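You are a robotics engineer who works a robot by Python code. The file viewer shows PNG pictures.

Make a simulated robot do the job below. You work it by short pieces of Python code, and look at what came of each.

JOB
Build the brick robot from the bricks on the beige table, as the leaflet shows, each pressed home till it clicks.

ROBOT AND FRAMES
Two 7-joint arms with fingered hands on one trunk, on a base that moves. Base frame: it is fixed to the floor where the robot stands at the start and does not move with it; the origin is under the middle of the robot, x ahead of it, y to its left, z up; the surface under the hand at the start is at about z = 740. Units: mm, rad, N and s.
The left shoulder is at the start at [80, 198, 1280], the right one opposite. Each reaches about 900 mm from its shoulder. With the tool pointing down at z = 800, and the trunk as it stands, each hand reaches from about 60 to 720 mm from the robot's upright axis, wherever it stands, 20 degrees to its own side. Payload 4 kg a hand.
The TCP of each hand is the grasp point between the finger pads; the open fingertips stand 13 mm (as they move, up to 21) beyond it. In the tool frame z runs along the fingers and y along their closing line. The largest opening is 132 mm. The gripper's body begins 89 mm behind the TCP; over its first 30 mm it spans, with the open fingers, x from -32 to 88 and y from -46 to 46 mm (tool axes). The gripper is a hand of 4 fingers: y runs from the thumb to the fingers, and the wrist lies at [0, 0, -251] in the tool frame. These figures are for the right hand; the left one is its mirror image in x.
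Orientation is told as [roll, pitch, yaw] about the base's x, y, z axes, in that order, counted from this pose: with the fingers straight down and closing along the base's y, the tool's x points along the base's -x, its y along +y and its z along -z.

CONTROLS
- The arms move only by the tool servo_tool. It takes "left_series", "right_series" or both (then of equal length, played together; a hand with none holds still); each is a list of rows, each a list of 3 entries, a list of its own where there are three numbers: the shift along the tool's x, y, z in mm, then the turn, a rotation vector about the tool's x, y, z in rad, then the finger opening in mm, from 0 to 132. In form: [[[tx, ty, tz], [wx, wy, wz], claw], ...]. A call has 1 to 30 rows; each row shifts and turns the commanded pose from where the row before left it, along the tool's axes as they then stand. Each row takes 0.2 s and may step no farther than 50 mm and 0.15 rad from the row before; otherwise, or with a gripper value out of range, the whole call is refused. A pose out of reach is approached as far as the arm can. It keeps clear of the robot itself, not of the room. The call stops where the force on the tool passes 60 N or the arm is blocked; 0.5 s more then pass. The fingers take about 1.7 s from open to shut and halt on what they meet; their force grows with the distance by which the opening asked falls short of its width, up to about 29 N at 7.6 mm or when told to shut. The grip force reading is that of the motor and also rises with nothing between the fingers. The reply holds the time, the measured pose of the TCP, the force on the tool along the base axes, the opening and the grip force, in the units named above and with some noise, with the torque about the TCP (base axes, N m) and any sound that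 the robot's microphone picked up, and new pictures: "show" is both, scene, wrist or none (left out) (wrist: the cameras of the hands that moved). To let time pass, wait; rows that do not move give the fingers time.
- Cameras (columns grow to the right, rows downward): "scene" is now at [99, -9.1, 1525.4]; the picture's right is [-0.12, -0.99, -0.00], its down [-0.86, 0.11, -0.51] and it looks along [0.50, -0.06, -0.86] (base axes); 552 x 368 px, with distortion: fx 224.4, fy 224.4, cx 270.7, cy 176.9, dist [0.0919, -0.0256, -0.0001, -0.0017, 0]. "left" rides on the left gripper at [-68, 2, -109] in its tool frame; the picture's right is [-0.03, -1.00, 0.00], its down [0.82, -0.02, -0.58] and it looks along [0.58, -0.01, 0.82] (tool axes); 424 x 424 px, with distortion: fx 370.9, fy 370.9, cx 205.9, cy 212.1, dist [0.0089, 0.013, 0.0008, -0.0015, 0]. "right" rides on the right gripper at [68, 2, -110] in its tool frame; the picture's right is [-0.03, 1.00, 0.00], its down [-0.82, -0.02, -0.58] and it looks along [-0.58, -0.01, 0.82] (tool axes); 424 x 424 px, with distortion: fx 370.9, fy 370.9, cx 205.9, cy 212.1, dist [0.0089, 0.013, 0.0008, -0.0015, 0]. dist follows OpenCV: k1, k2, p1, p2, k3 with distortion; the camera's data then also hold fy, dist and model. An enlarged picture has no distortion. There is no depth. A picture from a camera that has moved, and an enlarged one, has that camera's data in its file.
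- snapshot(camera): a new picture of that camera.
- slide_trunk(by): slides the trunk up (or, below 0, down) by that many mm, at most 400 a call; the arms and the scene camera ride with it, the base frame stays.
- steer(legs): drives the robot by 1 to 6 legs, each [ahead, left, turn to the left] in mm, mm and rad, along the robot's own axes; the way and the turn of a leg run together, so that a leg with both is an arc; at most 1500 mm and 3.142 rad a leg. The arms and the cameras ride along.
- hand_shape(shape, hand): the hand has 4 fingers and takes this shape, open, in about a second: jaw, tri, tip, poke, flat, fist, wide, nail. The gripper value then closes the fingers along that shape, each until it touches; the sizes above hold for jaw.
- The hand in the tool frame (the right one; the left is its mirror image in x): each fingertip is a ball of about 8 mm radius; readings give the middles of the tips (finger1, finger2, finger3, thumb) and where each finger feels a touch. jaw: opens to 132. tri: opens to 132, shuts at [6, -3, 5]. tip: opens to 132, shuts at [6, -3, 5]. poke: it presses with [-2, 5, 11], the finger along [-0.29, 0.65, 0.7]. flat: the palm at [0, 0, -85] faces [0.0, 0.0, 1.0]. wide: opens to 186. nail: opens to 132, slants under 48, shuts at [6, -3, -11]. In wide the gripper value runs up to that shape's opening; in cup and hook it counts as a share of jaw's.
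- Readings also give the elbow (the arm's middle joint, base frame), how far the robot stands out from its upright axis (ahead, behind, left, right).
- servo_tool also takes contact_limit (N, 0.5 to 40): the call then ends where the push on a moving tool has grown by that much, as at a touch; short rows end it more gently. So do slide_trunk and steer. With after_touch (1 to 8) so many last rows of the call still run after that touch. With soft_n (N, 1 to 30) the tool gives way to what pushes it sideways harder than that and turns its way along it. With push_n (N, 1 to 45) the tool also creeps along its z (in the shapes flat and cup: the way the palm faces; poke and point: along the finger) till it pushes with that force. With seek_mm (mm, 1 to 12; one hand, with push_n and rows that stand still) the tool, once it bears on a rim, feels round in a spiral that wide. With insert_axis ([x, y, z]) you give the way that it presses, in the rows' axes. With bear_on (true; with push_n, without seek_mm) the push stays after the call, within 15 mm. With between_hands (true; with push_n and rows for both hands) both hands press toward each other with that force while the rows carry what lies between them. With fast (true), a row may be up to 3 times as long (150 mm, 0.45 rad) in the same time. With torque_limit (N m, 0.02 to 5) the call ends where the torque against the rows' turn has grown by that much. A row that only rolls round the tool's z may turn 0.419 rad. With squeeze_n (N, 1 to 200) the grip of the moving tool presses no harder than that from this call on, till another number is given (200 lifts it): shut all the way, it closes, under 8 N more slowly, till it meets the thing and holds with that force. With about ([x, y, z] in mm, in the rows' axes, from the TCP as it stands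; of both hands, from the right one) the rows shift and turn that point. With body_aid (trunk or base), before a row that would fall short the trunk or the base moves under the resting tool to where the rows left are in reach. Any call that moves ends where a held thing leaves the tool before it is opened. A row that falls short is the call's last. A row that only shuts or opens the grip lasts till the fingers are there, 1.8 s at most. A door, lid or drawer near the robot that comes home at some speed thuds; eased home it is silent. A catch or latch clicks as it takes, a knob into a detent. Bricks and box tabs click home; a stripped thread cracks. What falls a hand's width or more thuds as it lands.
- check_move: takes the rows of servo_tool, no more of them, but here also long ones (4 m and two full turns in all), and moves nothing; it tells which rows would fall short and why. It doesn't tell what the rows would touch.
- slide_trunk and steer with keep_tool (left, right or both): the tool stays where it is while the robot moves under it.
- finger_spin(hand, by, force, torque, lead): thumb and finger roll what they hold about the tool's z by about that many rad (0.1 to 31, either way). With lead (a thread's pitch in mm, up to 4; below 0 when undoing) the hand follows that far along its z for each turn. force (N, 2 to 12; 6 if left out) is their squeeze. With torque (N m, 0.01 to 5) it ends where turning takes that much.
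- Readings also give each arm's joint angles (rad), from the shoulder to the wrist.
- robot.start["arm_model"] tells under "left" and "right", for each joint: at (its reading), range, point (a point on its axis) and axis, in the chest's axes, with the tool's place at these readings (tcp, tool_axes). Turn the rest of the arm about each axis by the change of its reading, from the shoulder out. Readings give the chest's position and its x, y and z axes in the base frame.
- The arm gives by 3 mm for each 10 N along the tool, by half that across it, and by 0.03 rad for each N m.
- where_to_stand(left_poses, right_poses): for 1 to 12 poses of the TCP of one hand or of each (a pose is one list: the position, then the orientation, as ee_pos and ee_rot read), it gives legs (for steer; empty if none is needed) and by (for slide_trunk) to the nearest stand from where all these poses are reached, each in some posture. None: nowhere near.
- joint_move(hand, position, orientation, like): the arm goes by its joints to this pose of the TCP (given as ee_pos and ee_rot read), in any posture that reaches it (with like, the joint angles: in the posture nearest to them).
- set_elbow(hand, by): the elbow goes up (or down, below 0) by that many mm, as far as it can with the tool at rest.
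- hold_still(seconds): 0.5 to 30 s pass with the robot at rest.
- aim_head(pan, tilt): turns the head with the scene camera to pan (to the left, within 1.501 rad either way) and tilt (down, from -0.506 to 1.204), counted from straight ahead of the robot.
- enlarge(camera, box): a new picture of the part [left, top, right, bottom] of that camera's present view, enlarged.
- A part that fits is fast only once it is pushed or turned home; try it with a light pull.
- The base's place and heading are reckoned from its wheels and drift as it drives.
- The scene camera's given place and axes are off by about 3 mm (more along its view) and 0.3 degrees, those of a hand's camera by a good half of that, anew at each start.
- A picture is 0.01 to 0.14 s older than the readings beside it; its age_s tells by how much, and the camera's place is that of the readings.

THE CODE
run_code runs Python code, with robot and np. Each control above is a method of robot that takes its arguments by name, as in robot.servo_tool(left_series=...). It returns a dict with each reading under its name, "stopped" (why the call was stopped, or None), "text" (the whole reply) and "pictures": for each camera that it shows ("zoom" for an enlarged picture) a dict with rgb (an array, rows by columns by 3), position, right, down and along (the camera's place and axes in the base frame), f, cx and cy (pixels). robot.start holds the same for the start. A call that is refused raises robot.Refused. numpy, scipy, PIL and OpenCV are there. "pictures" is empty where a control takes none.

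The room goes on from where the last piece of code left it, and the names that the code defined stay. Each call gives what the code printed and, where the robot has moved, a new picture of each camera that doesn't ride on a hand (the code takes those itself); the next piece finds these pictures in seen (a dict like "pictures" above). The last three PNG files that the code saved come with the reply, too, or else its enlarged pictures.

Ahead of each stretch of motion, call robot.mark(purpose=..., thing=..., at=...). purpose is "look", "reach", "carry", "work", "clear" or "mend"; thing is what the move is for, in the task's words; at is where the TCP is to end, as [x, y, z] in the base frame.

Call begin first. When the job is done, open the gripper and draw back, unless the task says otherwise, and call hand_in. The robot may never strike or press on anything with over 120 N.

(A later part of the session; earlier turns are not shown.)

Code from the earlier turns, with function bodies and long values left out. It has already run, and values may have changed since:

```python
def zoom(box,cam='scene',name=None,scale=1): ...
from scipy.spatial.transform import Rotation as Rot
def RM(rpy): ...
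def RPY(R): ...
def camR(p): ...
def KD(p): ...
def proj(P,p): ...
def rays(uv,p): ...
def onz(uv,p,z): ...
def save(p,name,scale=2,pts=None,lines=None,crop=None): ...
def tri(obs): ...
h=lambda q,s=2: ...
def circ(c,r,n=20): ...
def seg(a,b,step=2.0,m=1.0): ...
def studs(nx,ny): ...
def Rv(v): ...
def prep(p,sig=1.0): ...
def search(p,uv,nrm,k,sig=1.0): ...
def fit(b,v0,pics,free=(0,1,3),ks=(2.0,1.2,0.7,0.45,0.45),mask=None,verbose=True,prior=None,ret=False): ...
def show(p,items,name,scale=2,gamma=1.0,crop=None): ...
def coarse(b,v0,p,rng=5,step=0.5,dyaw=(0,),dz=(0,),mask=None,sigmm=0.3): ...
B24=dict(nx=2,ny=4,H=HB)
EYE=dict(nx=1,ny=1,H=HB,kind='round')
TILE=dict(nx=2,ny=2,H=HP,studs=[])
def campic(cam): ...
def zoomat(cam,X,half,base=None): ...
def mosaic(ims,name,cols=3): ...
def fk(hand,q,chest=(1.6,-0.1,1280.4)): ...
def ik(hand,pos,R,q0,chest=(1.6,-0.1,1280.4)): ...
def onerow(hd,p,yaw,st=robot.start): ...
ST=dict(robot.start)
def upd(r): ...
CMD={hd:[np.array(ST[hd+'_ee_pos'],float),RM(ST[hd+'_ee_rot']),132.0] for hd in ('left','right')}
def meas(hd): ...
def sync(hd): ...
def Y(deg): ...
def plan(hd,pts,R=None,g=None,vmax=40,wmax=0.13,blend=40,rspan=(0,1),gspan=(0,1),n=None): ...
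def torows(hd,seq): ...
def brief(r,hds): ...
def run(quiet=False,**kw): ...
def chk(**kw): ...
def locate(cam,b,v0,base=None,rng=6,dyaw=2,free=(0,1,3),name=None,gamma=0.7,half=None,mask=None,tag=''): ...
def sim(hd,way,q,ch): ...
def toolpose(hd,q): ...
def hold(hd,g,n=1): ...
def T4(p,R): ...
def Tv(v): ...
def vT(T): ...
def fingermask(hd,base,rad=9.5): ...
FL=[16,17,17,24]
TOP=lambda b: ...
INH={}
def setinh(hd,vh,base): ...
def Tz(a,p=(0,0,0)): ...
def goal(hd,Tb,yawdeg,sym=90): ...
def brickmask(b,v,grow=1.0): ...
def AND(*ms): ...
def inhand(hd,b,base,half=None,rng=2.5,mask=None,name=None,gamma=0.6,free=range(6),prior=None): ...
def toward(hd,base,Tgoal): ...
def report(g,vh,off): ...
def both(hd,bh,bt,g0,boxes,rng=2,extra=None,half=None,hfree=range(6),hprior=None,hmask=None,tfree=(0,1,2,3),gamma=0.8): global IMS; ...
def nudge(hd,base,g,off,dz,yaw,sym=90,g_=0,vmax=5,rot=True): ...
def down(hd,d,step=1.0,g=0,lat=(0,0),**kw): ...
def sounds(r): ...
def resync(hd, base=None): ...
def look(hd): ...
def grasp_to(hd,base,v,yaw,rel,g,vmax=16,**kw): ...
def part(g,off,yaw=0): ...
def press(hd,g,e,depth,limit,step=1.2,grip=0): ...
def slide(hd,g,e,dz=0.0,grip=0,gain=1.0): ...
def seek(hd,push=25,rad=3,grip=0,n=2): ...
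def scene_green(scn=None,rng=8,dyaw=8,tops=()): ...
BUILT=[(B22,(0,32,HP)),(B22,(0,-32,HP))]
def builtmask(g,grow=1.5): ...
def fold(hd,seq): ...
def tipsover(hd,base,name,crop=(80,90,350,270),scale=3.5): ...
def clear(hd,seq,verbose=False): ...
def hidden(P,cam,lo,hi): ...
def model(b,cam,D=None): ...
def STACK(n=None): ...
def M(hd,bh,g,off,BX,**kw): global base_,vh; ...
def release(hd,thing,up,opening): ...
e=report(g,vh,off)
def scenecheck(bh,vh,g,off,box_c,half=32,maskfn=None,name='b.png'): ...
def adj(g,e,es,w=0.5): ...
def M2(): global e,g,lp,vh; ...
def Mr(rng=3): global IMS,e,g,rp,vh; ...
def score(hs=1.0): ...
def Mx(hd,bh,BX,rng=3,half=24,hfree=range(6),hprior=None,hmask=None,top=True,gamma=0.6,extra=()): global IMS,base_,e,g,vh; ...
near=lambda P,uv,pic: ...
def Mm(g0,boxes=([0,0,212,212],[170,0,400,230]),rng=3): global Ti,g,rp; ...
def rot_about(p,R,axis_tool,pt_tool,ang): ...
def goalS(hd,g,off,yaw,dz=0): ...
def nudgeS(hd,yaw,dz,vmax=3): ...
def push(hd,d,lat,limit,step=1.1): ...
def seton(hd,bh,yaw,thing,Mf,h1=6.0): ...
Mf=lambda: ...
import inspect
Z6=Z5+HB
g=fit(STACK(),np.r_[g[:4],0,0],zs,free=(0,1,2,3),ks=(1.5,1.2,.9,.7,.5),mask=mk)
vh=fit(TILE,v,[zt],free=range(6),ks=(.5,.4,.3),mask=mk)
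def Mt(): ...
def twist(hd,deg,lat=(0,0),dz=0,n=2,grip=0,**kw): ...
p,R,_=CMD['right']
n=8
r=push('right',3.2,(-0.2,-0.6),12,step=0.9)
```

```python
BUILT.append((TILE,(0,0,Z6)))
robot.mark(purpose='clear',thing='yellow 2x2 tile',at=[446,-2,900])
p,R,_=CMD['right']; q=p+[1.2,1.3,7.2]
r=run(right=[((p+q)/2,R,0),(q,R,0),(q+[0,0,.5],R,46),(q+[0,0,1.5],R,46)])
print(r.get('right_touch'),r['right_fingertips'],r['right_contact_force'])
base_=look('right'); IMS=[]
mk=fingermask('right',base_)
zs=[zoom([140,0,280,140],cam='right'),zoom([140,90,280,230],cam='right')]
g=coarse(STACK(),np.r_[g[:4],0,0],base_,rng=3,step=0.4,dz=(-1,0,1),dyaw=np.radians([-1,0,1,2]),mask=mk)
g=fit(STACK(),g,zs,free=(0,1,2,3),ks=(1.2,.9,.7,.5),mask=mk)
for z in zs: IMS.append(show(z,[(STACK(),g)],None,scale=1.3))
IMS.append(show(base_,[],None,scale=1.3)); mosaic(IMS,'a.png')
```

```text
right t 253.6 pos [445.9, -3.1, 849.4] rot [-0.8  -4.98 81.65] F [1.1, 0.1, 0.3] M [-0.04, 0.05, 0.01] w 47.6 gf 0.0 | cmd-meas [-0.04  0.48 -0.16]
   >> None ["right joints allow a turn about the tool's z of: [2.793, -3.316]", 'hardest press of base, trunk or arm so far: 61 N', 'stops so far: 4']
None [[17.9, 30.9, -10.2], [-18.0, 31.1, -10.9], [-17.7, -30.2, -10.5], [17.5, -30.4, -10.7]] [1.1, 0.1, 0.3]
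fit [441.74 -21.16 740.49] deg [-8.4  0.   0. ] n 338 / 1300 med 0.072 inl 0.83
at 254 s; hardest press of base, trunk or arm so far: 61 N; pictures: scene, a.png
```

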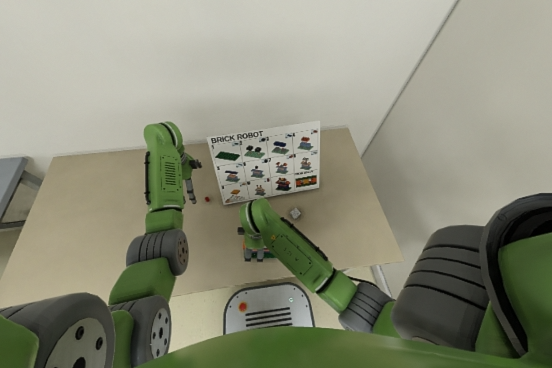

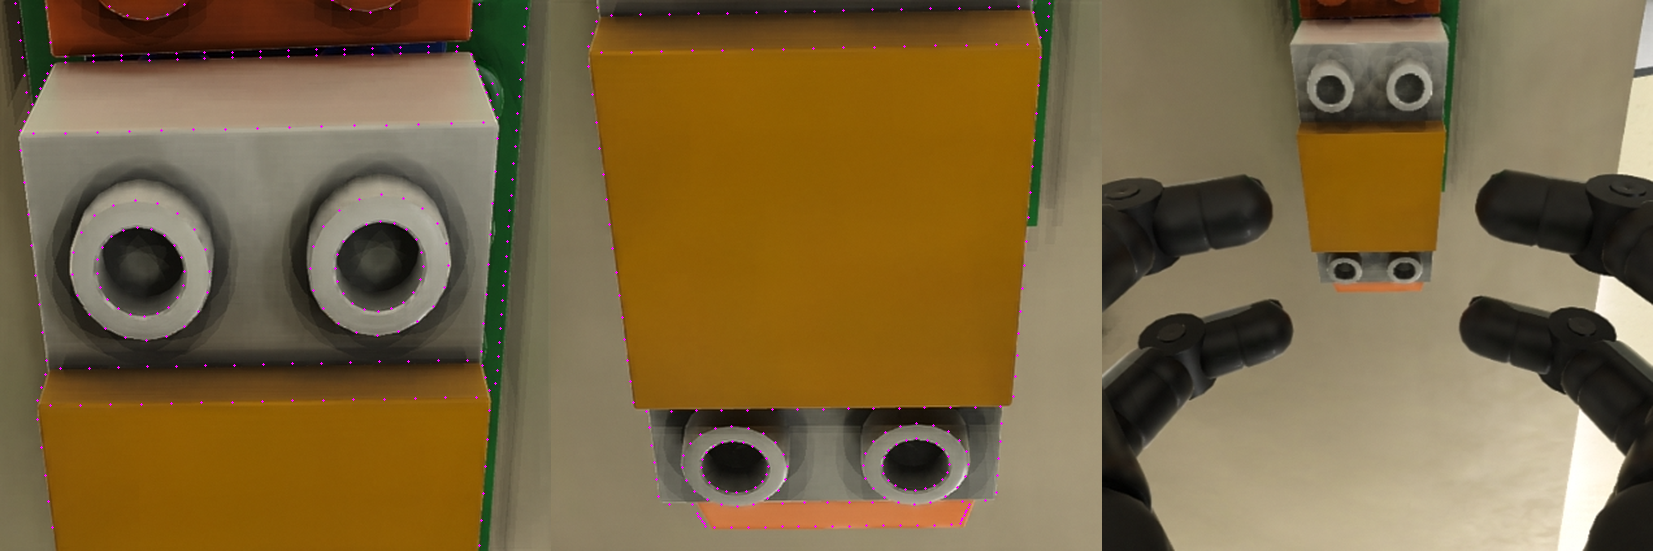

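```python
G=g.copy(); FL[:]=[16,17,17,24]
bl=look('left'); IMS=[]
vr2=locate('left',EYE,[676,185,739.3],base=bl,rng=8,half=24)
IMS.append(show(bl,[(EYE,vr2)],None,scale=1.3)); mosaic(IMS,'a.png')
zl=zoom([244,168,324,204]); save(zl,'b.png',scale=2.4)
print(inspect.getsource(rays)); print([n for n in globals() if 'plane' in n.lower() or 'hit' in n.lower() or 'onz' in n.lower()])
```

```text
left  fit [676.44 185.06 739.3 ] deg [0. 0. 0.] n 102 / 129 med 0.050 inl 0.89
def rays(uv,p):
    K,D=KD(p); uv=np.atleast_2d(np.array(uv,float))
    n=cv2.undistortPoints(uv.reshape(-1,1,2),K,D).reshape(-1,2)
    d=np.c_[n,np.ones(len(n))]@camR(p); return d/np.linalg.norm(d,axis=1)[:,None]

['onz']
at 254 s; hardest press of base, trunk or arm so far: 61 N; pictures: a.png, b.png
```

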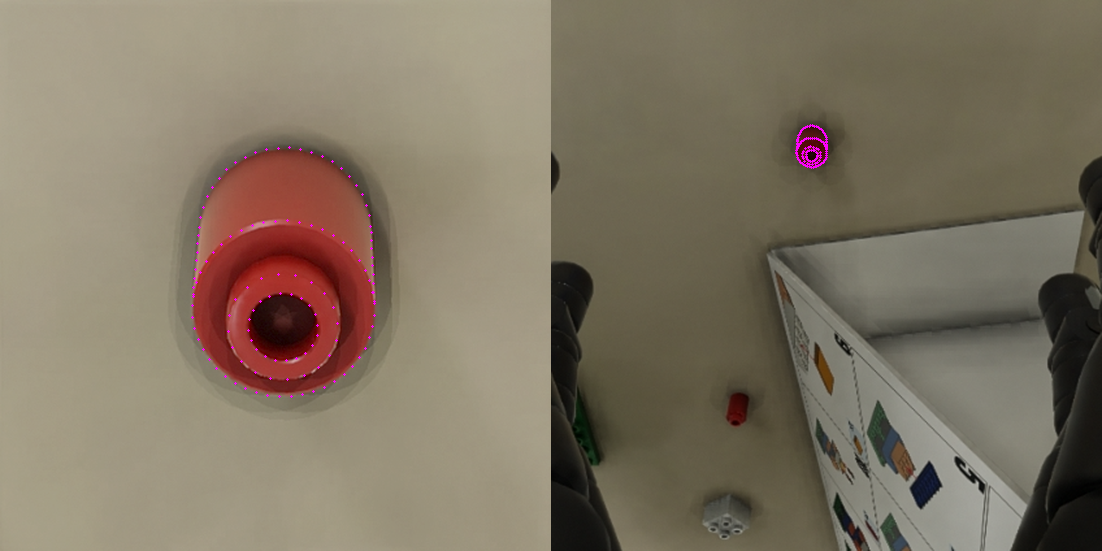

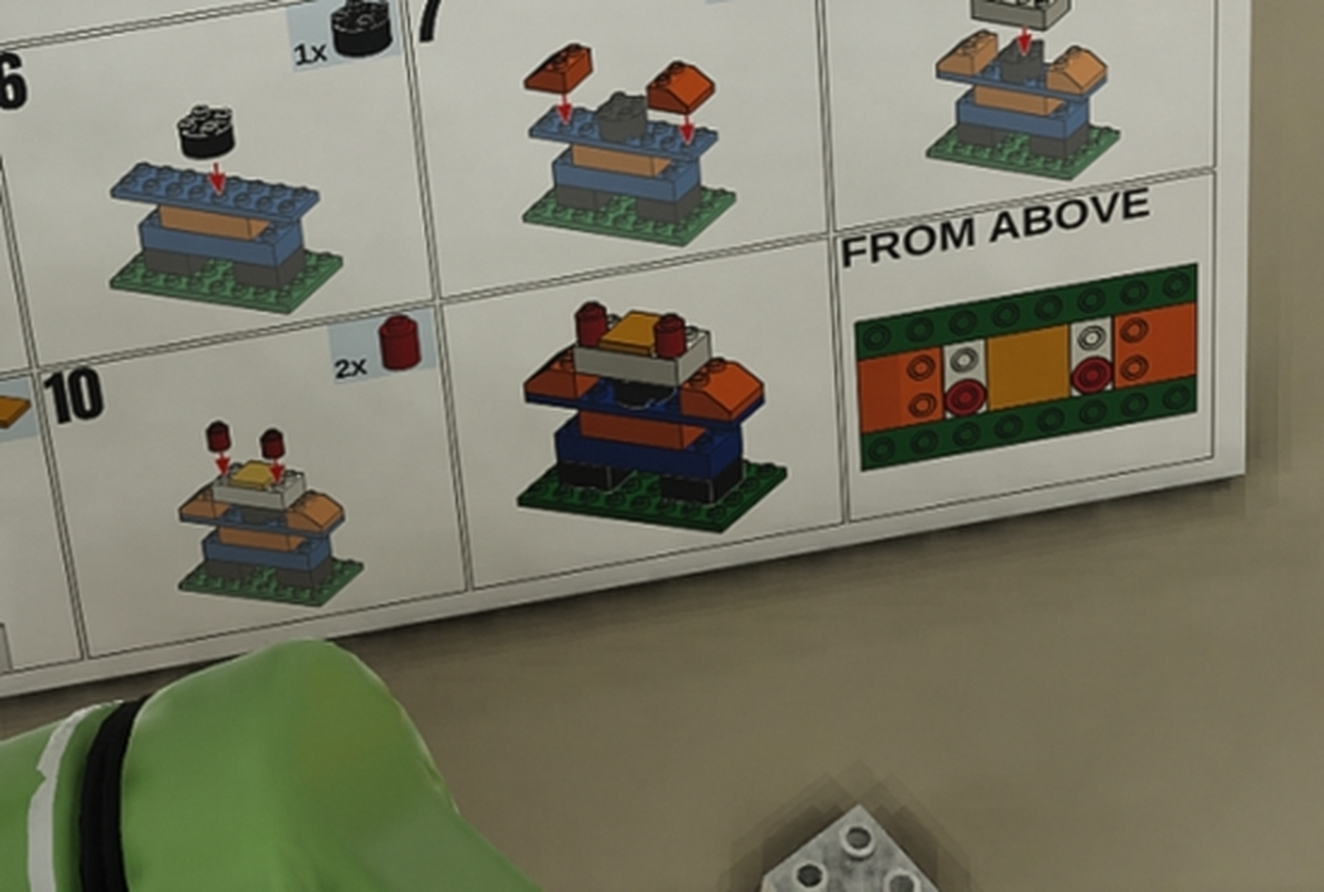

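```python
def hit(uv,p,z):
    d=rays(uv,p); return p['position']+d*((z-p['position'][2])/d[:,2])[:,None]
E=hit([(167,195),(217.7,422),(409,162)],bl,741); print(E)
vr1L=locate('left',EYE,[602,-19,739.3],base=bl,rng=8,half=24)
dirb=(E[1]-E[0]); dirb/=np.linalg.norm(dirb); nb=np.array([dirb[1],-dirb[0],0]); nb*=-np.sign(nb[0])
lean=np.arctan2(165,258); nL=nb*np.cos(lean)+np.array([0,0,np.sin(lean)]); print(nL)
def leafgap(p,R,op):
    pts=[]
    for x in (18,-18):
        for s in (1,-1):
            t=np.array([x,s*(op/2+8),5.]); k=t+[0,s*16,-17]; k2=k+[0,s*17,-24]; k3=np.array([x,s*max(46,k2[1]*s-6),-85])
            pts+=[(t,9),(t+[0,0,4],7),(k,13),(k2,14),(k3,14)]
    C=np.array([p+R@q for q,_ in pts]); rr=np.array([q for _,q in pts])
    dn=(C-E[0])@nL; dl=-(C-E[0])@dirb
    return (np.maximum(dn,dl)-rr).min()
for yw in (83,60,45,30,110):
    R=Y(yw); print('right',yw,leafgap(np.array([602,-18.5,759.8])-R@[18,0,0],R,30))
for yw in (84,60,110):
    R=Y(yw); print('left',yw,leafgap(np.array([676.4,185,759.8])-R@[-18,0,0],R,30))
```

```text
[[ 642.58  114.57  741.  ]
 [ 662.78 -264.22  741.  ]
 [ 834.54  130.08  741.  ]]
left  fit [600.88 -21.46 739.3 ] deg [0. 0. 0.] n 89 / 118 med 0.097 inl 0.84
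[-0.84 -0.04  0.54]
right 83 3.888459771017704
right 60 -0.4489719721989598
right 45 -0.814980716037832
right 30 1.7794089573893395
right 110 10.506660154052728
left 84 10.166133310983682
left 60 -6.188625050415766
left 110 9.722453618534534
at 254 s; hardest press of base, trunk or arm so far: 61 N; pictures: 862_zoom.png
```

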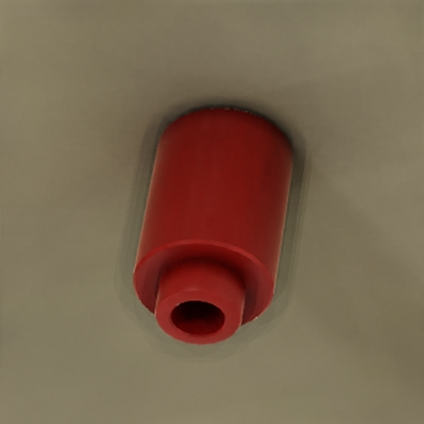

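```python
for yw in (100,110,120,130,140,150,170):
    R=Y(yw); print('right',yw,'%.1f'%leafgap(np.array([602,-19,759.8])-R@[18,0,0],R,30))
for yw in (84,90,95,100,105,120,140,160):
    R=Y(yw); print('left',yw,'%.1f'%leafgap(np.array([676.4,185,759.8])-R@[-18,0,0],R,30))
pR=CMD['right'][0]
RgR=Y(125); pgR=np.array([602,-19,759.8])-RgR@[18,0,0]; phR=pgR+[-22,0,92]
seqR=plan('right',[pR+[0,0,42],[520,0,pR[2]+42],phR],RgR,132,rspan=(.2,1),gspan=(.15,.95),vmax=30,blend=30)
print(pgR,phR,len(seqR),'gap at hover',leafgap(phR,RgR,132)); clear('right',seqR+[(pgR,RgR,30)]); chk(right=seqR+plan('right',[pgR],RgR,30)[-1:])
for hd,o,rel in (('right',(-8,24,Z6),(18,0,20.5)),('left',(-8,-24,Z6),(-18,0,20.5))):
    t=part(G,o)[:3]; R=Y(82); p=t-R@np.array(rel); print(hd,p)
    clear(hd,plan(hd,[p+[40,0,40],p],R,0))
```

```text
right 100 8.8
right 110 10.5
right 120 13.6
right 130 17.5
right 140 21.3
right 150 25.8
right 170 34.0
left 84 10.2
left 90 15.6
left 95 18.2
left 100 15.1
left 105 12.2
left 120 5.8
left 140 -6.0
left 160 -11.1
[591.68  -4.26 759.8 ] [569.68  -4.26 851.8 ] 10 gap at hover 47.24447303713586
right trunk margin 79 fold 392 ik err 0 q end [-0.52  0.06  0.55  0.79  2.64  1.67 -0.6 ]
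check: every row is in reach
right [439.84  21.57 869.79]
right trunk margin 84 fold 409 ik err 0 q end [-0.82 -0.5   0.89  1.37  2.36  2.21  0.18]
left [427.82 -61.56 869.79]
left trunk margin 73 fold 412 ik err 0 q end [-0.86 -0.39  0.65  1.57  2.29  2.31 -0.13]
at 254 s; hardest press of base, trunk or arm so far: 61 N; pictures: scene
```

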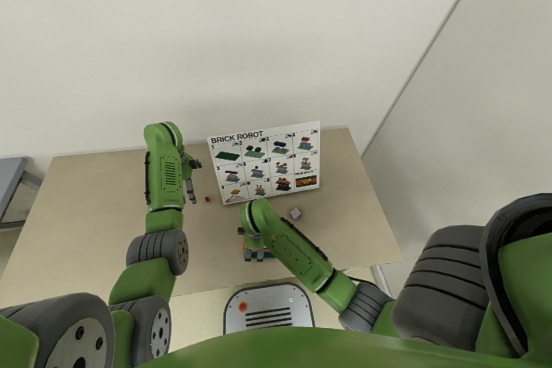

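```python
RgR=Y(130); pgR=np.array([602,-19,759.8])-RgR@[18,0,0]; phR=pgR+[-20,0,85]
seqR=plan('right',[pR+[0,0,42],[520,0,pR[2]+44],phR],RgR,132,rspan=(.2,1),gspan=(.15,.9),vmax=28,blend=30)
RgL=Y(94); pgL=np.array([676.4,185,759.8])-RgL@[-18,0,0]; phL=pgL+[0,0,42]
seqL=plan('left',[[679,195,840],phL],RgL,32,gspan=(0,.65),n=len(seqR))
print(len(seqR),len(seqL),'gaps',min(leafgap(*s) for s in seqR),min(leafgap(*s) for s in seqL))
if clear('right',seqR)>28 and clear('left',seqL)>28 and chk(right=seqR,left=seqL):
    robot.mark(purpose='reach',thing='two red round 1x1 eyes',at=pgR.tolist())
    r=run(right=seqR,left=seqL)
    if not r['stopped']:
        r=upd(robot.hand_shape(shape='jaw',hand='right')); CMD['right'][2]=132
        IMS=[]; br=look('right'); bl=look('left')
        vr1=locate('right',EYE,[602,-19,739.3],base=br,rng=6,half=24)
        vr2=locate('left',EYE,vr2,base=bl,rng=5,half=24,mask=fingermask('left',bl))
        mosaic(IMS+[show(br,[],None,scale=1.3),show(bl,[],None,scale=1.3)],'a.png',cols=2); print(r['left_fingertips'])
```

```text
10 10 gaps 45.75375252699966 19.37705138356342
right trunk margin 79 fold 392 ik err 0 q end [-0.54 -0.18  0.84  0.97  2.47  2.01 -0.83]
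left trunk margin 120 fold 525 ik err 0 q end [-0.03  0.19  0.39  0.94  2.55  1.86 -0.49]
check: every row is in reach
left t 256.7 pos [678.2, 167.1, 803.3] rot [ 0.06 -0.11 93.91] F [0.7, 0.5, -0.4] M [0.01, 0.01, -0.05] w 31.6 gf 0.1 | cmd-meas [-0.54 -0.06 -1.5 ]
right t 256.7 pos [568.7, -4.7, 845.2] rot [ -0.17  -0.17 130.  ] F [-0.8, -0.8, -0.9] M [-0.01, -0.02, -0.01] w 132.1 gf 0.0 | cmd-meas [ 1.73 -0.51 -0.4 ]
   >> None ["left joints allow a turn about the tool's z of: [2.443, -3.491]", "right joints allow a turn about the tool's z of: [3.84, -2.269]", 'hardest press of base, trunk or arm so far: 61 N', 'stops so far: 4']
right  fit [597.1  -21.68 739.3 ] deg [0. 0. 0.] n 104 / 127 med 0.047 inl 0.97
left  fit [675.01 185.32 739.3 ] deg [0. 0. 0.] n 103 / 128 med 0.059 inl 0.87
[[-18.3, 24.4, 5.4], [17.7, 23.8, 5.4], [17.7, -24.0, 5.3], [-18.1, -24.1, 4.5]]
at 258 s; hardest press of base, trunk or arm so far: 61 N; pictures: scene, a.png
```

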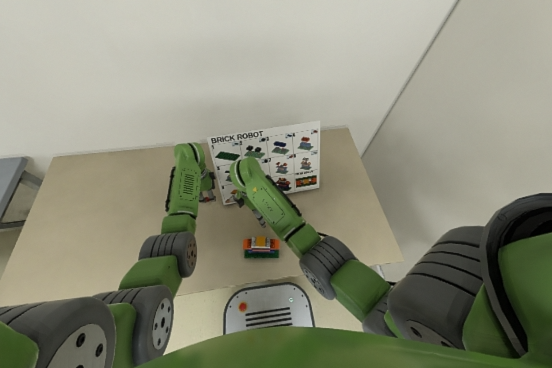

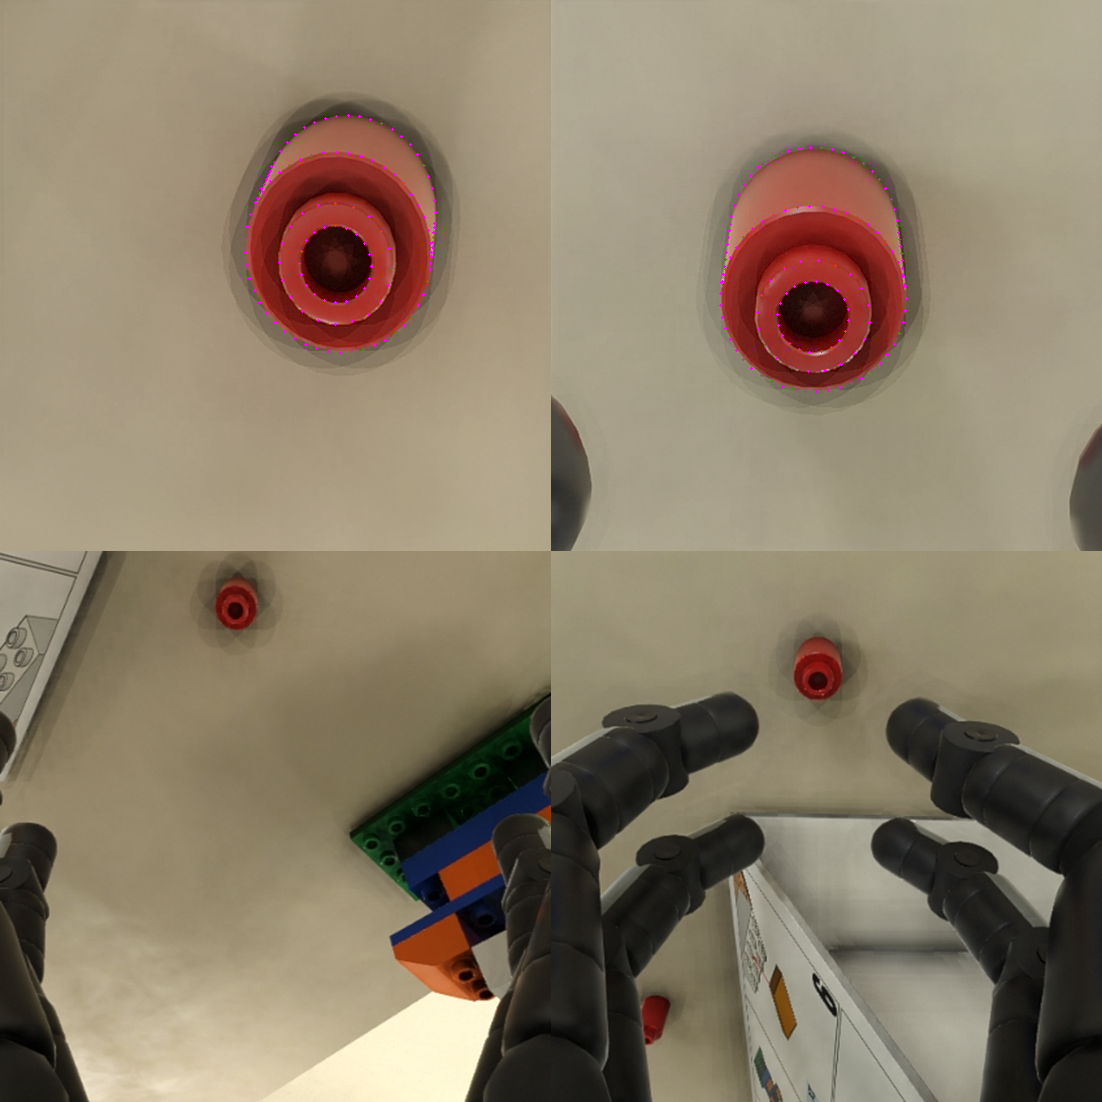

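```python
REL={'right':np.array([18,0,20.5]),'left':np.array([-18,0,20.5])}
pR_,RR_=toward('right',br,T4(vr1[:3]-RgR@REL['right'],RgR)); pL_,RL_=toward('left',bl,T4(vr2[:3]-RgL@REL['left'],RgL))
seqR=plan('right',[pR_+[-3,0,38],pR_],RR_,30,gspan=(0,.6),n=11,blend=20)
seqL=plan('left',[pL_+[0,0,22],pL_],RL_,30,n=11,blend=10)
print('gaps',[round(leafgap(*s)) for s in seqR],min(leafgap(*s) for s in seqL))
robot.mark(purpose='reach',thing='two red round 1x1 eyes',at=pR_.tolist())
r=run(right=seqR,left=seqL)
def see2():
    global br,bl,vr1,vr2,IMS,IT
    IMS=[]; br=look('right'); bl=look('left')
    vr1=locate('right',EYE,vr1,base=br,rng=5,half=22,mask=fingermask('right',br),free=(0,1,2))
    vr2=locate('left',EYE,vr2,base=bl,rng=5,half=22,mask=fingermask('left',bl),free=(0,1,2))
    IT={hd:(np.linalg.inv(T4(*toolpose(hd,b_)))@Tv(v_))[:3,3] for hd,b_,v_ in (('right',br,vr1),('left',bl,vr2))}; print(IT)
    mosaic(IMS+[show(br,[],None,scale=1.3),show(bl,[],None,scale=1.3)],'a.png',cols=2); print(ST['right_fingertips'],ST['left_fingertips'])
see2()
```

```text
gaps [45, 45, 44, 43, 43, 43, 38, 33, 27, 23, 21] 19.414221583328157
left t 260.3 pos [676.2, 167.1, 758.7] rot [ 0.06 -0.11 93.91] F [0.1, -0.3, -0.4] M [0.02, -0.02, 0.0] w 30.2 gf 0.1 | cmd-meas [1.11 0.59 0.17]
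right t 260.3 pos [586.6, -5.9, 760.6] rot [ -0.06  -0.17 130.  ] F [-0.5, -0.7, -0.1] M [-0.01, 0.01, 0.0] w 28.9 gf 0.1 | cmd-meas [ 0.01 -1.94  0.5 ]
   >> None ["left joints allow a turn about the tool's z of: [2.618, -3.316]", "right joints allow a turn about the tool's z of: [3.665, -2.269]", 'hardest press of base, trunk or arm so far: 61 N', 'stops so far: 4']
right  fit [598.25 -21.38 737.84] deg [0. 0. 0.] n 100 / 127 med 0.031 inl 0.83
left  fit [675.56 184.86 739.96] deg [0. 0. 0.] n 113 / 128 med 0.044 inl 0.83
{'right': array([17.63,  0.12, 21.2 ]), 'left': array([-18.2 ,  -0.17,  20.73])}
[[17.9, 21.4, 5.0], [-17.5, 23.1, 4.8], [-17.5, -22.6, 5.3], [17.6, -23.6, 5.4]] [[-17.7, 22.6, 5.4], [18.5, 23.5, 5.1], [17.7, -24.0, 5.3], [-18.1, -23.3, 4.8]]
at 260 s; hardest press of base, trunk or arm so far: 61 N; pictures: scene, a.png
```

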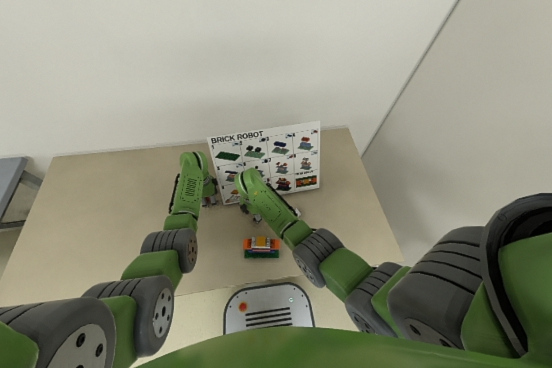

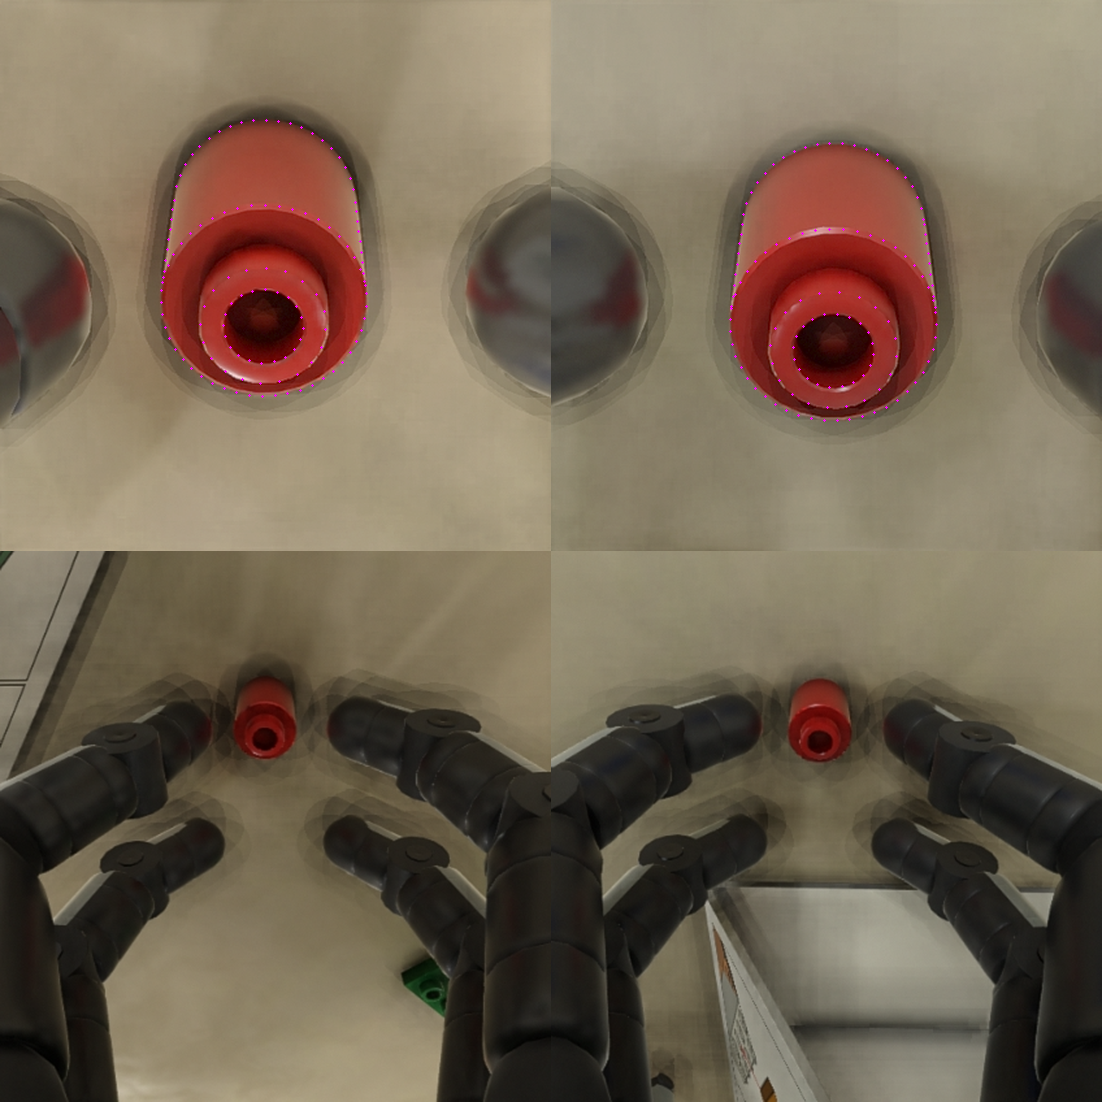

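```python
sq={}
for hd,d in (('right',[0.4,-1.1,0]),('left',[0,0.6,0])):
    p,R,_=CMD[hd]; q=p+R@np.array(d); sq[hd]=[(q,R,24),(q,R,19)]+[(q,R,0)]*3
r=run(squeeze_n=20,**sq); print(r.get('right_touch'),r.get('left_touch'))
see2()
```

```text
left t 262.2 pos [676.2, 167.6, 758.9] rot [ 0.06 -0.11 93.91] F [0.7, -0.2, 0.5] M [0.0, -0.02, -0.02] w 13.6 gf 20.2 | cmd-meas [ 0.51  0.05 -0.03]
right t 262.2 pos [586.6, -6.1, 760.0] rot [ -0.17  -0.11 130.  ] F [0.2, 0.7, 1.0] M [-0.01, 0.02, -0.03] w 15.8 gf 8.5 | cmd-meas [ 1.11 -1.34  1.1 ]
   >> None ['left_touch: [[-17.9, 8.5, 3.7], -, -, [-17.9, -8.3, 3.8]]', 'right_touch: [[18.6, 7.2, 3.4], -, -, [18.7, -7.7, 3.9]]', "left joints allow a turn about the tool's z of: [2.618, -3.316]", "right joints allow a turn about the tool's z of: [3.665, -2.269]", 'hardest press of base, trunk or arm so far: 61 N', 'stops so far: 4']
[[18.6, 7.2, 3.4], None, None, [18.7, -7.7, 3.9]] [[-17.9, 8.5, 3.7], None, None, [-17.9, -8.3, 3.8]]
right  fit [598.87 -20.24 737.55] deg [0. 0. 0.] n 63 / 127 med 0.057 inl 0.81
left  fit [676.61 184.81 740.16] deg [0. 0. 0.] n 49 / 127 med 0.033 inl 0.71
{'right': array([17.46,  0.99, 22.22]), 'left': array([-17.54,  -1.23,  20.62])}
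[[17.4, 12.9, 4.0], [-18.2, 6.4, 0.5], [-18.4, -5.4, 1.0], [17.6, -13.7, 4.5]] [[-17.8, 12.4, 4.3], [18.0, 5.1, 1.2], [18.1, -4.9, 1.6], [-18.6, -13.1, 4.9]]
at 262 s; hardest press of base, trunk or arm so far: 61 N; pictures: scene, a.png
```

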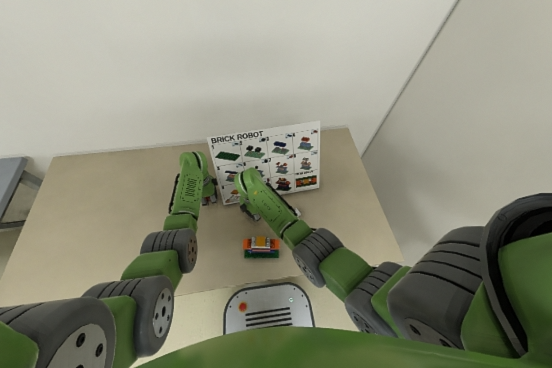

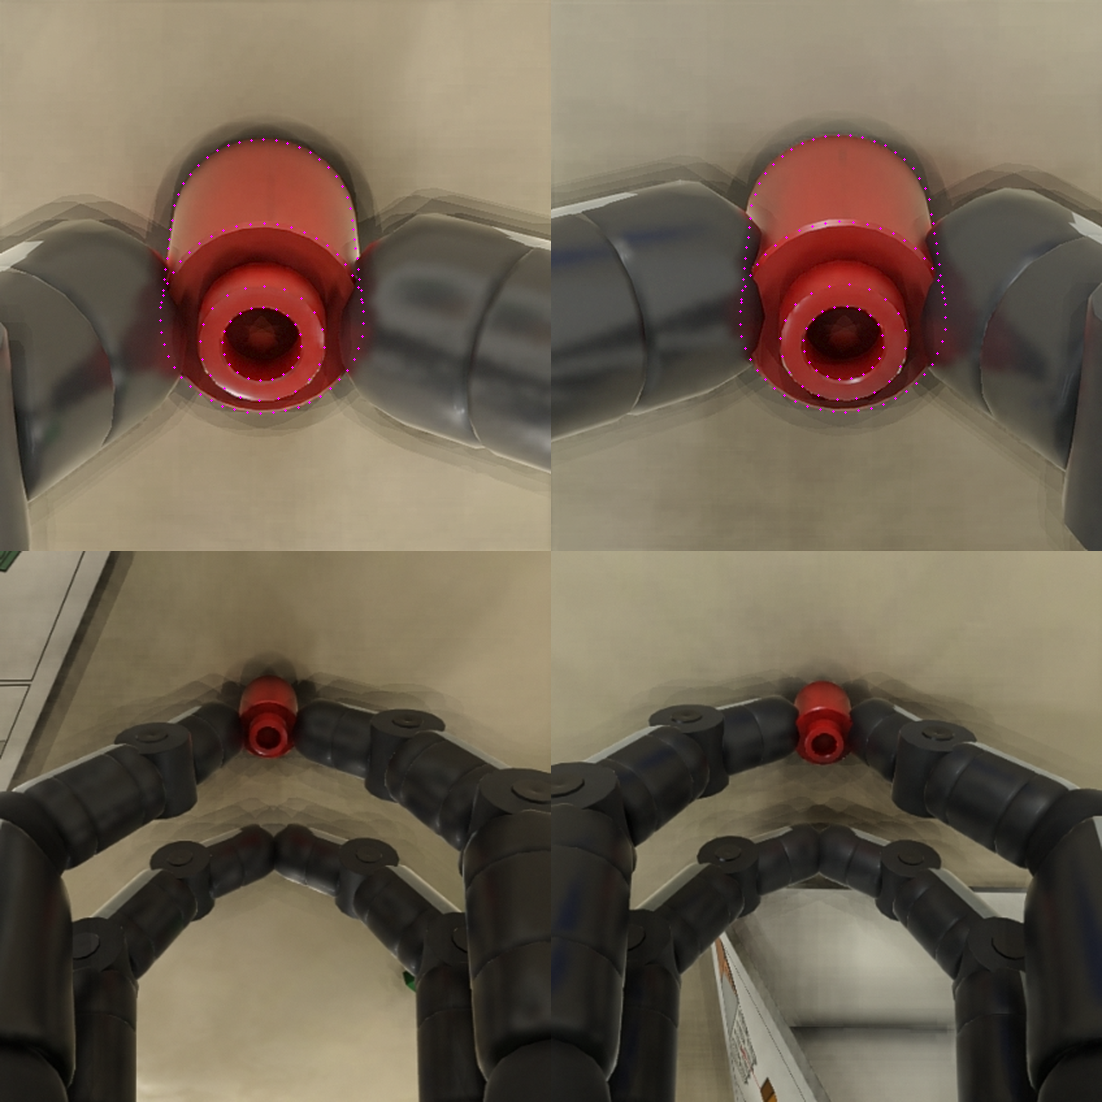

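```python
setinh('right',vr1,br); setinh('left',vr2,bl)
def goalE(hd,g,off,yawdeg,dz):
    # tool pose that stands the held round piece upright over off, tool yaw near yawdeg
    T=Tv(g)@Tz(0,(off[0],off[1],off[2]+dz)); T0=T@np.linalg.inv(INH[hd])
    d=np.radians(yawdeg)-RPY(T0[:3,:3])[2]; return T@Tz(d)@np.linalg.inv(INH[hd])
off=(-8,24,Z6)
p,R=toward('right',br,goalE('right',G,off,82,12.5)); print(p,np.degrees(RPY(R)))
pc=CMD['right'][0]; pl=CMD['left'][0]
seqR=plan('right',[pc+[-2,0,35],[530,10,p[2]+16],p+[12,0,14],p],R,0,vmax=30,blend=30,rspan=(.15,.8))
seqR=[(pc+[0,0,2],CMD['right'][1],0)]+seqR+[seqR[-1]]*2
seqL=plan('left',[pl+[0,2,45],[635,195,865]],Y(88),0,n=9,blend=30,rspan=(.4,1))
print(min(leafgap(s[0],s[1],14) for s in seqR),min(leafgap(s[0],s[1],14) for s in seqL))
if clear('right',seqR)>28 and chk(right=seqR):
    robot.mark(purpose='carry',thing='red round 1x1 eye',at=(p-[0,0,12.5]).tolist())
    r=run(right=seqR,left=seqL); print(r.get('right_touch'),r.get('left_touch'))
    br=look('right'); bl=look('left'); mosaic([show(br,[],None,scale=1.8),show(bl,[],None,scale=1.8)],'a.png')
```

```text
[440.37  20.27 885.63] [-0.01  0.13 81.95]
26.966836967230556 19.934849954421892
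right trunk margin 83 fold 407 ik err 0 q end [-0.82 -0.5   0.91  1.41  2.31  2.29  0.13]
check: every row is in reach
left t 265.4 pos [634.9, 194.8, 865.4] rot [ 0.06  0.17 88.12] F [0.3, -0.2, -0.2] M [0.01, -0.03, -0.02] w 13.5 gf 19.9 | cmd-meas [ 0.1  0.2 -0.4]
right t 265.4 pos [441.4, 19.1, 884.5] rot [-0.11  0.23 82.1 ] F [0.4, -0.2, 0.0] M [0.02, 0.02, 0.0] w 13.9 gf 9.2 | cmd-meas [-1.03  1.17  1.13]
   >> None ['left_touch: [[-17.6, 7.9, 3.7], -, -, [-18.5, -7.4, 5.0]]', 'right_touch: [[18.5, 7.6, 4.1], -, -, [19.1, -9.1, 3.9]]', "left joints allow a turn about the tool's z of: [2.269, -3.84]", "right joints allow a turn about the tool's z of: [2.967, -3.316]", 'hardest press of base, trunk or arm so far: 61 N', 'stops so far: 4']
[[18.5, 7.6, 4.1], None, None, [19.1, -9.1, 3.9]] [[-17.6, 7.9, 3.7], None, None, [-18.5, -7.4, 5.0]]
at 265 s; hardest press of base, trunk or arm so far: 61 N; pictures: scene, a.png
```

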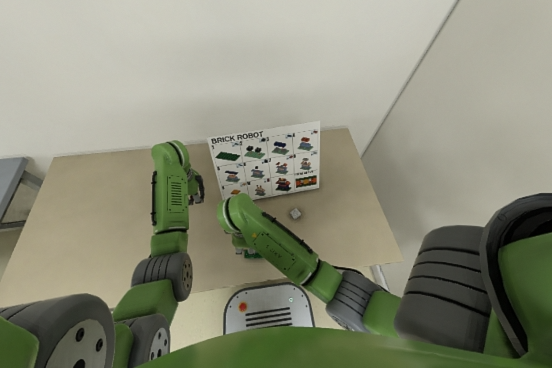

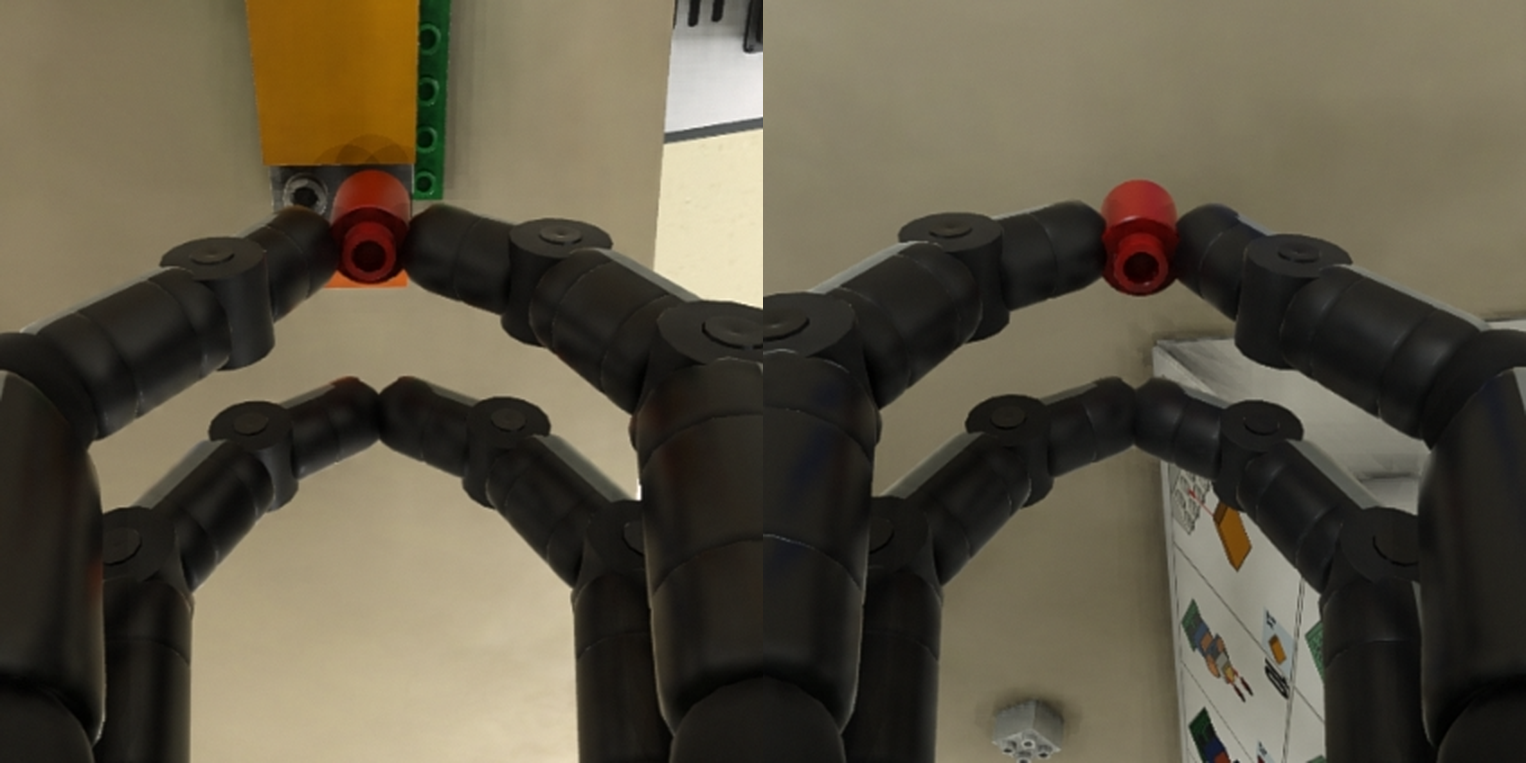

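```python
BXe={'right':[[135,0,255,120],[140,60,260,180]]}
def Me(hd,rng=2.5):
    global base_,vh,g,e,IMS
    base_=look(hd); IMS=[]; fm=fingermask(hd,base_,rad=8.3)
    v=vT(T4(*toolpose(hd,base_))@INH[hd]); v=vT(Tv(v)@Tz(g[3]-v[3]))
    zs=[zoomat(hd,v[:3]+[0,0,12],15,base_) for i in range(2)]
    v=coarse(EYE,v,zs[0],rng=1.6,step=0.2,dz=(-1,0,1),mask=fm,sigmm=0.2)
    print('held',end=' '); vh=fit(EYE,v,zs,free=(0,1,2,4,5),ks=(.9,.6,.45,.35,.3),mask=fm,prior={4:0.08,5:0.08})
    setinh(hd,vh,base_); print('   in tool',INH[hd][:3,3]); IMS.append(show(zs[0],[(EYE,vh)],None,scale=1.3,gamma=0.6))
    mk=AND(fingermask(hd,base_),brickmask(EYE,vh)); zs=[zoom(b,cam=hd) for b in BXe[hd]]
    S=STACK(); g=coarse(S,np.r_[g[:4],0,0],base_,rng=rng,step=0.4,dz=(-1,0,1),mask=mk)
    g=fit(S,g,zs,free=(0,1,2,3),ks=(1.2,.9),mask=mk,verbose=False); print('stack',end=' ')
    g=fit(S,g,zs,free=range(6),ks=(.9,.7,.5,.45),mask=mk,prior={4:0.004,5:0.004})
    for z in zs[:2]: IMS.append(show(z,[(S,g)],None,scale=1.3,gamma=0.6))
    mosaic(IMS,'a.png'); e=report(g,vh,off)
g=G.copy(); Me('right')
```

```text
held fit [438.5    1.92 860.27] deg [-8.4  -1.68  1.39] n 134 / 256 med 0.039 inl 0.96
   in tool [17.26  1.08 24.58]
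stack fit [440.8  -22.06 739.98] deg [-8.23 -0.17  0.44] n 248 / 1842 med 0.041 inl 0.92
ERR xyz yaw roll pitch [ 1.36 -0.95 11.51 -0.17 -1.5   0.95]
at 265 s; hardest press of base, trunk or arm so far: 61 N; pictures: a.png
```

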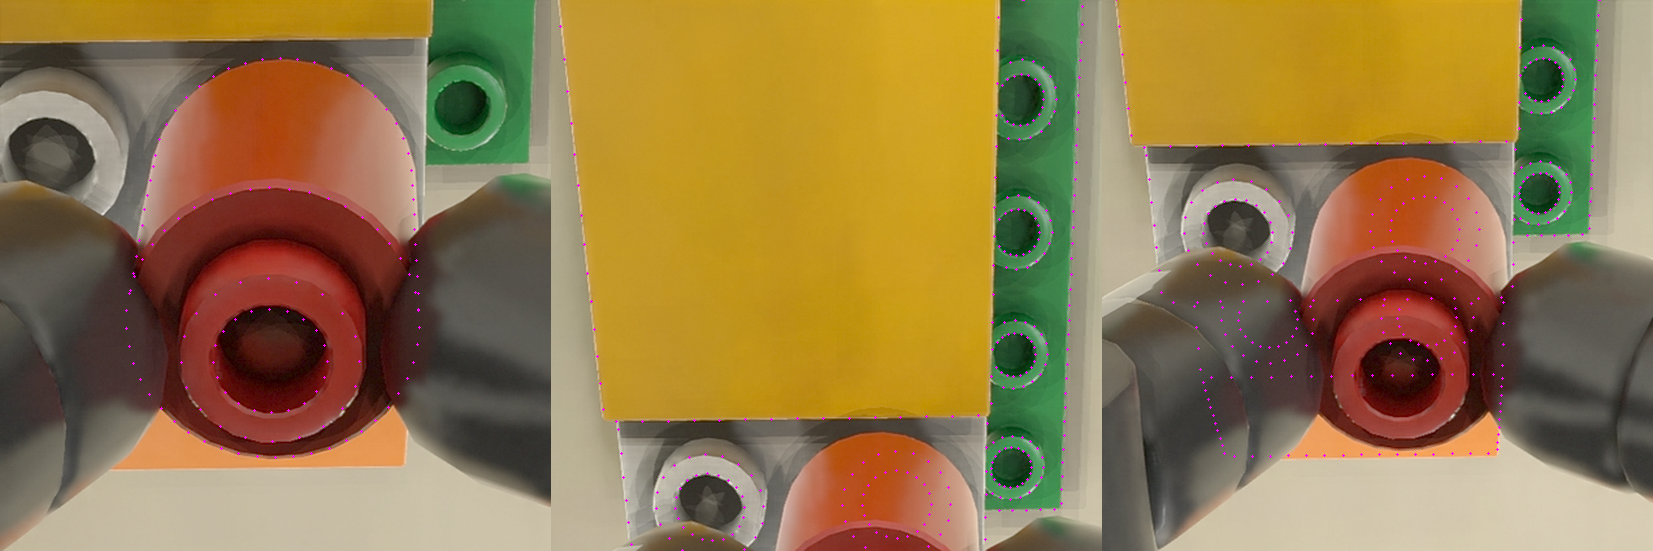

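```python
ZE={'right':22.5,'left':21.0}
def Me(hd,rng=2.5,pic=True):
    global base_,vh,g,e,IMS,gh
    base_=look(hd); IMS=[]; fm=fingermask(hd,base_,rad=8.3); Tt=T4(*toolpose(hd,base_))
    v=vT(Tt@INH[hd]); v=vT(Tv(v)@Tz(g[3]-v[3]))
    zs=[zoomat(hd,v[:3]+[0,0,12],15,base_) for i in range(2)]
    v=coarse(EYE,v,zs[0],rng=1.6,step=0.2,dz=(-1,0,1),mask=fm,sigmm=0.2)
    print('held',end=' '); v=fit(EYE,v,zs,free=(0,1,2,4,5),ks=(.9,.6,.45,.35,.3),mask=fm,prior={4:0.08,5:0.08})
    IMS.append(show(zs[0],[(EYE,v)],None,scale=1.3,gamma=0.6))
    it=(np.linalg.inv(Tt)@Tv(v))[:3,3]; ray=v[:3]-base_['position']; ray/=ray@Tt[:3,2]
    vh=v.copy(); vh[:3]+=ray*(ZE[hd]-it[2]); setinh(hd,vh,base_); print('   in tool, free',it,'tied',INH[hd][:3,3])
    mk=AND(fingermask(hd,base_),brickmask(EYE,v)); zs=[zoom(b,cam=hd) for b in BXe[hd]]
    S=STACK(); g=coarse(S,np.r_[g[:4],0,0],base_,rng=rng,step=0.4,dz=(-1,0,1),mask=mk)
    g=fit(S,g,zs,free=(0,1,2,3),ks=(1.2,.9),mask=mk,verbose=False); print('stack',end=' ')
    g=fit(S,g,zs,free=range(6),ks=(.9,.7,.5,.45),mask=mk,prior={4:0.004,5:0.004}); report(g,vh,off)
    n=len(BUILT)-[i for i,q in enumerate(BUILT) if q[0] is B24][-1]; S2=STACK(n)
    print('head',end=' '); gh=fit(S2,g,zs,free=(0,1,2,3),ks=(.6,.45,.4),mask=mk,prior={2:0.3})
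    for z in zs[:2]: IMS.append(show(z,[(S2,gh)],None,scale=1.3,gamma=0.6))
    mosaic(IMS,'a.png'); e=report(gh,vh,off)
Me('right')
```

```text
held fit [438.48   1.96 860.18] deg [-8.23 -1.67  1.55] n 134 / 256 med 0.041 inl 0.96
   in tool, free [17.23  1.1  24.67] tied [18.05  1.12 22.5 ]
stack fit [440.8  -22.06 739.96] deg [-8.23 -0.17  0.44] n 248 / 1842 med 0.043 inl 0.92
ERR xyz yaw roll pitch [ 1.3  -1.73 13.61  0.01 -1.5   1.1 ]
head fit [440.77 -21.97 739.77] deg [-8.51 -0.17  0.44] n 76 / 602 med 0.036 inl 0.93
ERR xyz yaw roll pitch [ 1.22 -1.84 13.8   0.29 -1.51  1.1 ]
at 265 s; hardest press of base, trunk or arm so far: 61 N; pictures: a.png
```

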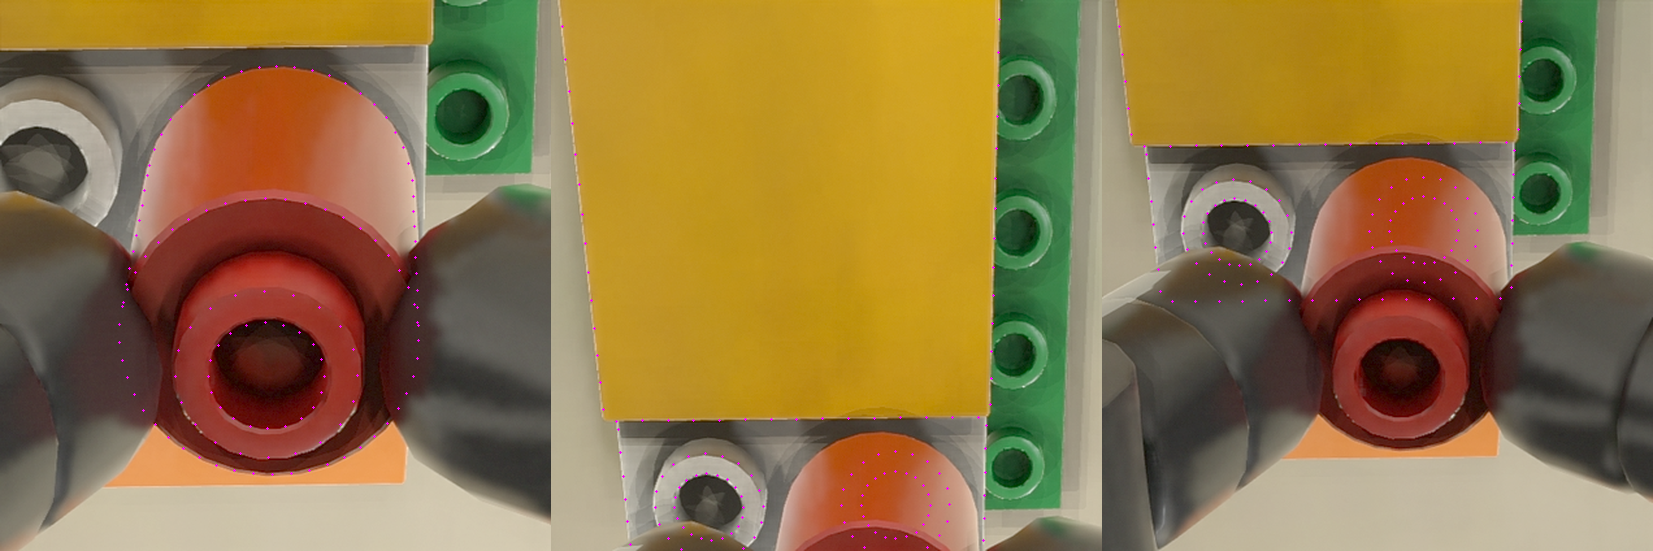

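```python
p,R,_=CMD['right']; q=p-Rv(g)@np.r_[e[:2],e[2]-7.8]-[0.2,0,0]
r=run(right=plan('right',[q],R,0,vmax=4)); Me('right')
```

```text
right t 266.3 pos [439.3, 21.5, 879.5] rot [-0.11  0.17 82.1 ] F [0.2, -0.1, 0.8] M [-0.01, -0.03, -0.01] w 13.9 gf 8.7 | cmd-meas [-0.12  0.77  0.13]
   >> None ['left_touch: [[-18.4, 7.8, 3.5], -, -, [-18.3, -7.7, 4.3]]', 'right_touch: [[20.0, 6.7, 3.8], -, -, [18.8, -9.4, 3.3]]', "right joints allow a turn about the tool's z of: [2.967, -3.316]", 'hardest press of base, trunk or arm so far: 61 N', 'stops so far: 4']
held fit [435.81   3.71 854.86] deg [-8.23 -1.7   1.58] n 152 / 256 med 0.052 inl 0.95
   in tool, free [17.2   1.1  24.78] tied [18.06  1.11 22.5 ]
stack fit [440.15 -22.9  741.14] deg [-8.04 -0.15  0.46] n 275 / 1900 med 0.044 inl 0.92
ERR xyz yaw roll pitch [-0.97  0.58  7.2  -0.18 -1.55  1.13]
head fit [440.05 -22.88 741.11] deg [-8.43 -0.15  0.46] n 69 / 602 med 0.042 inl 0.94
ERR xyz yaw roll pitch [-1.04  0.52  7.24  0.2  -1.55  1.12]
at 266 s; hardest press of base, trunk or arm so far: 61 N; pictures: scene, a.png
```

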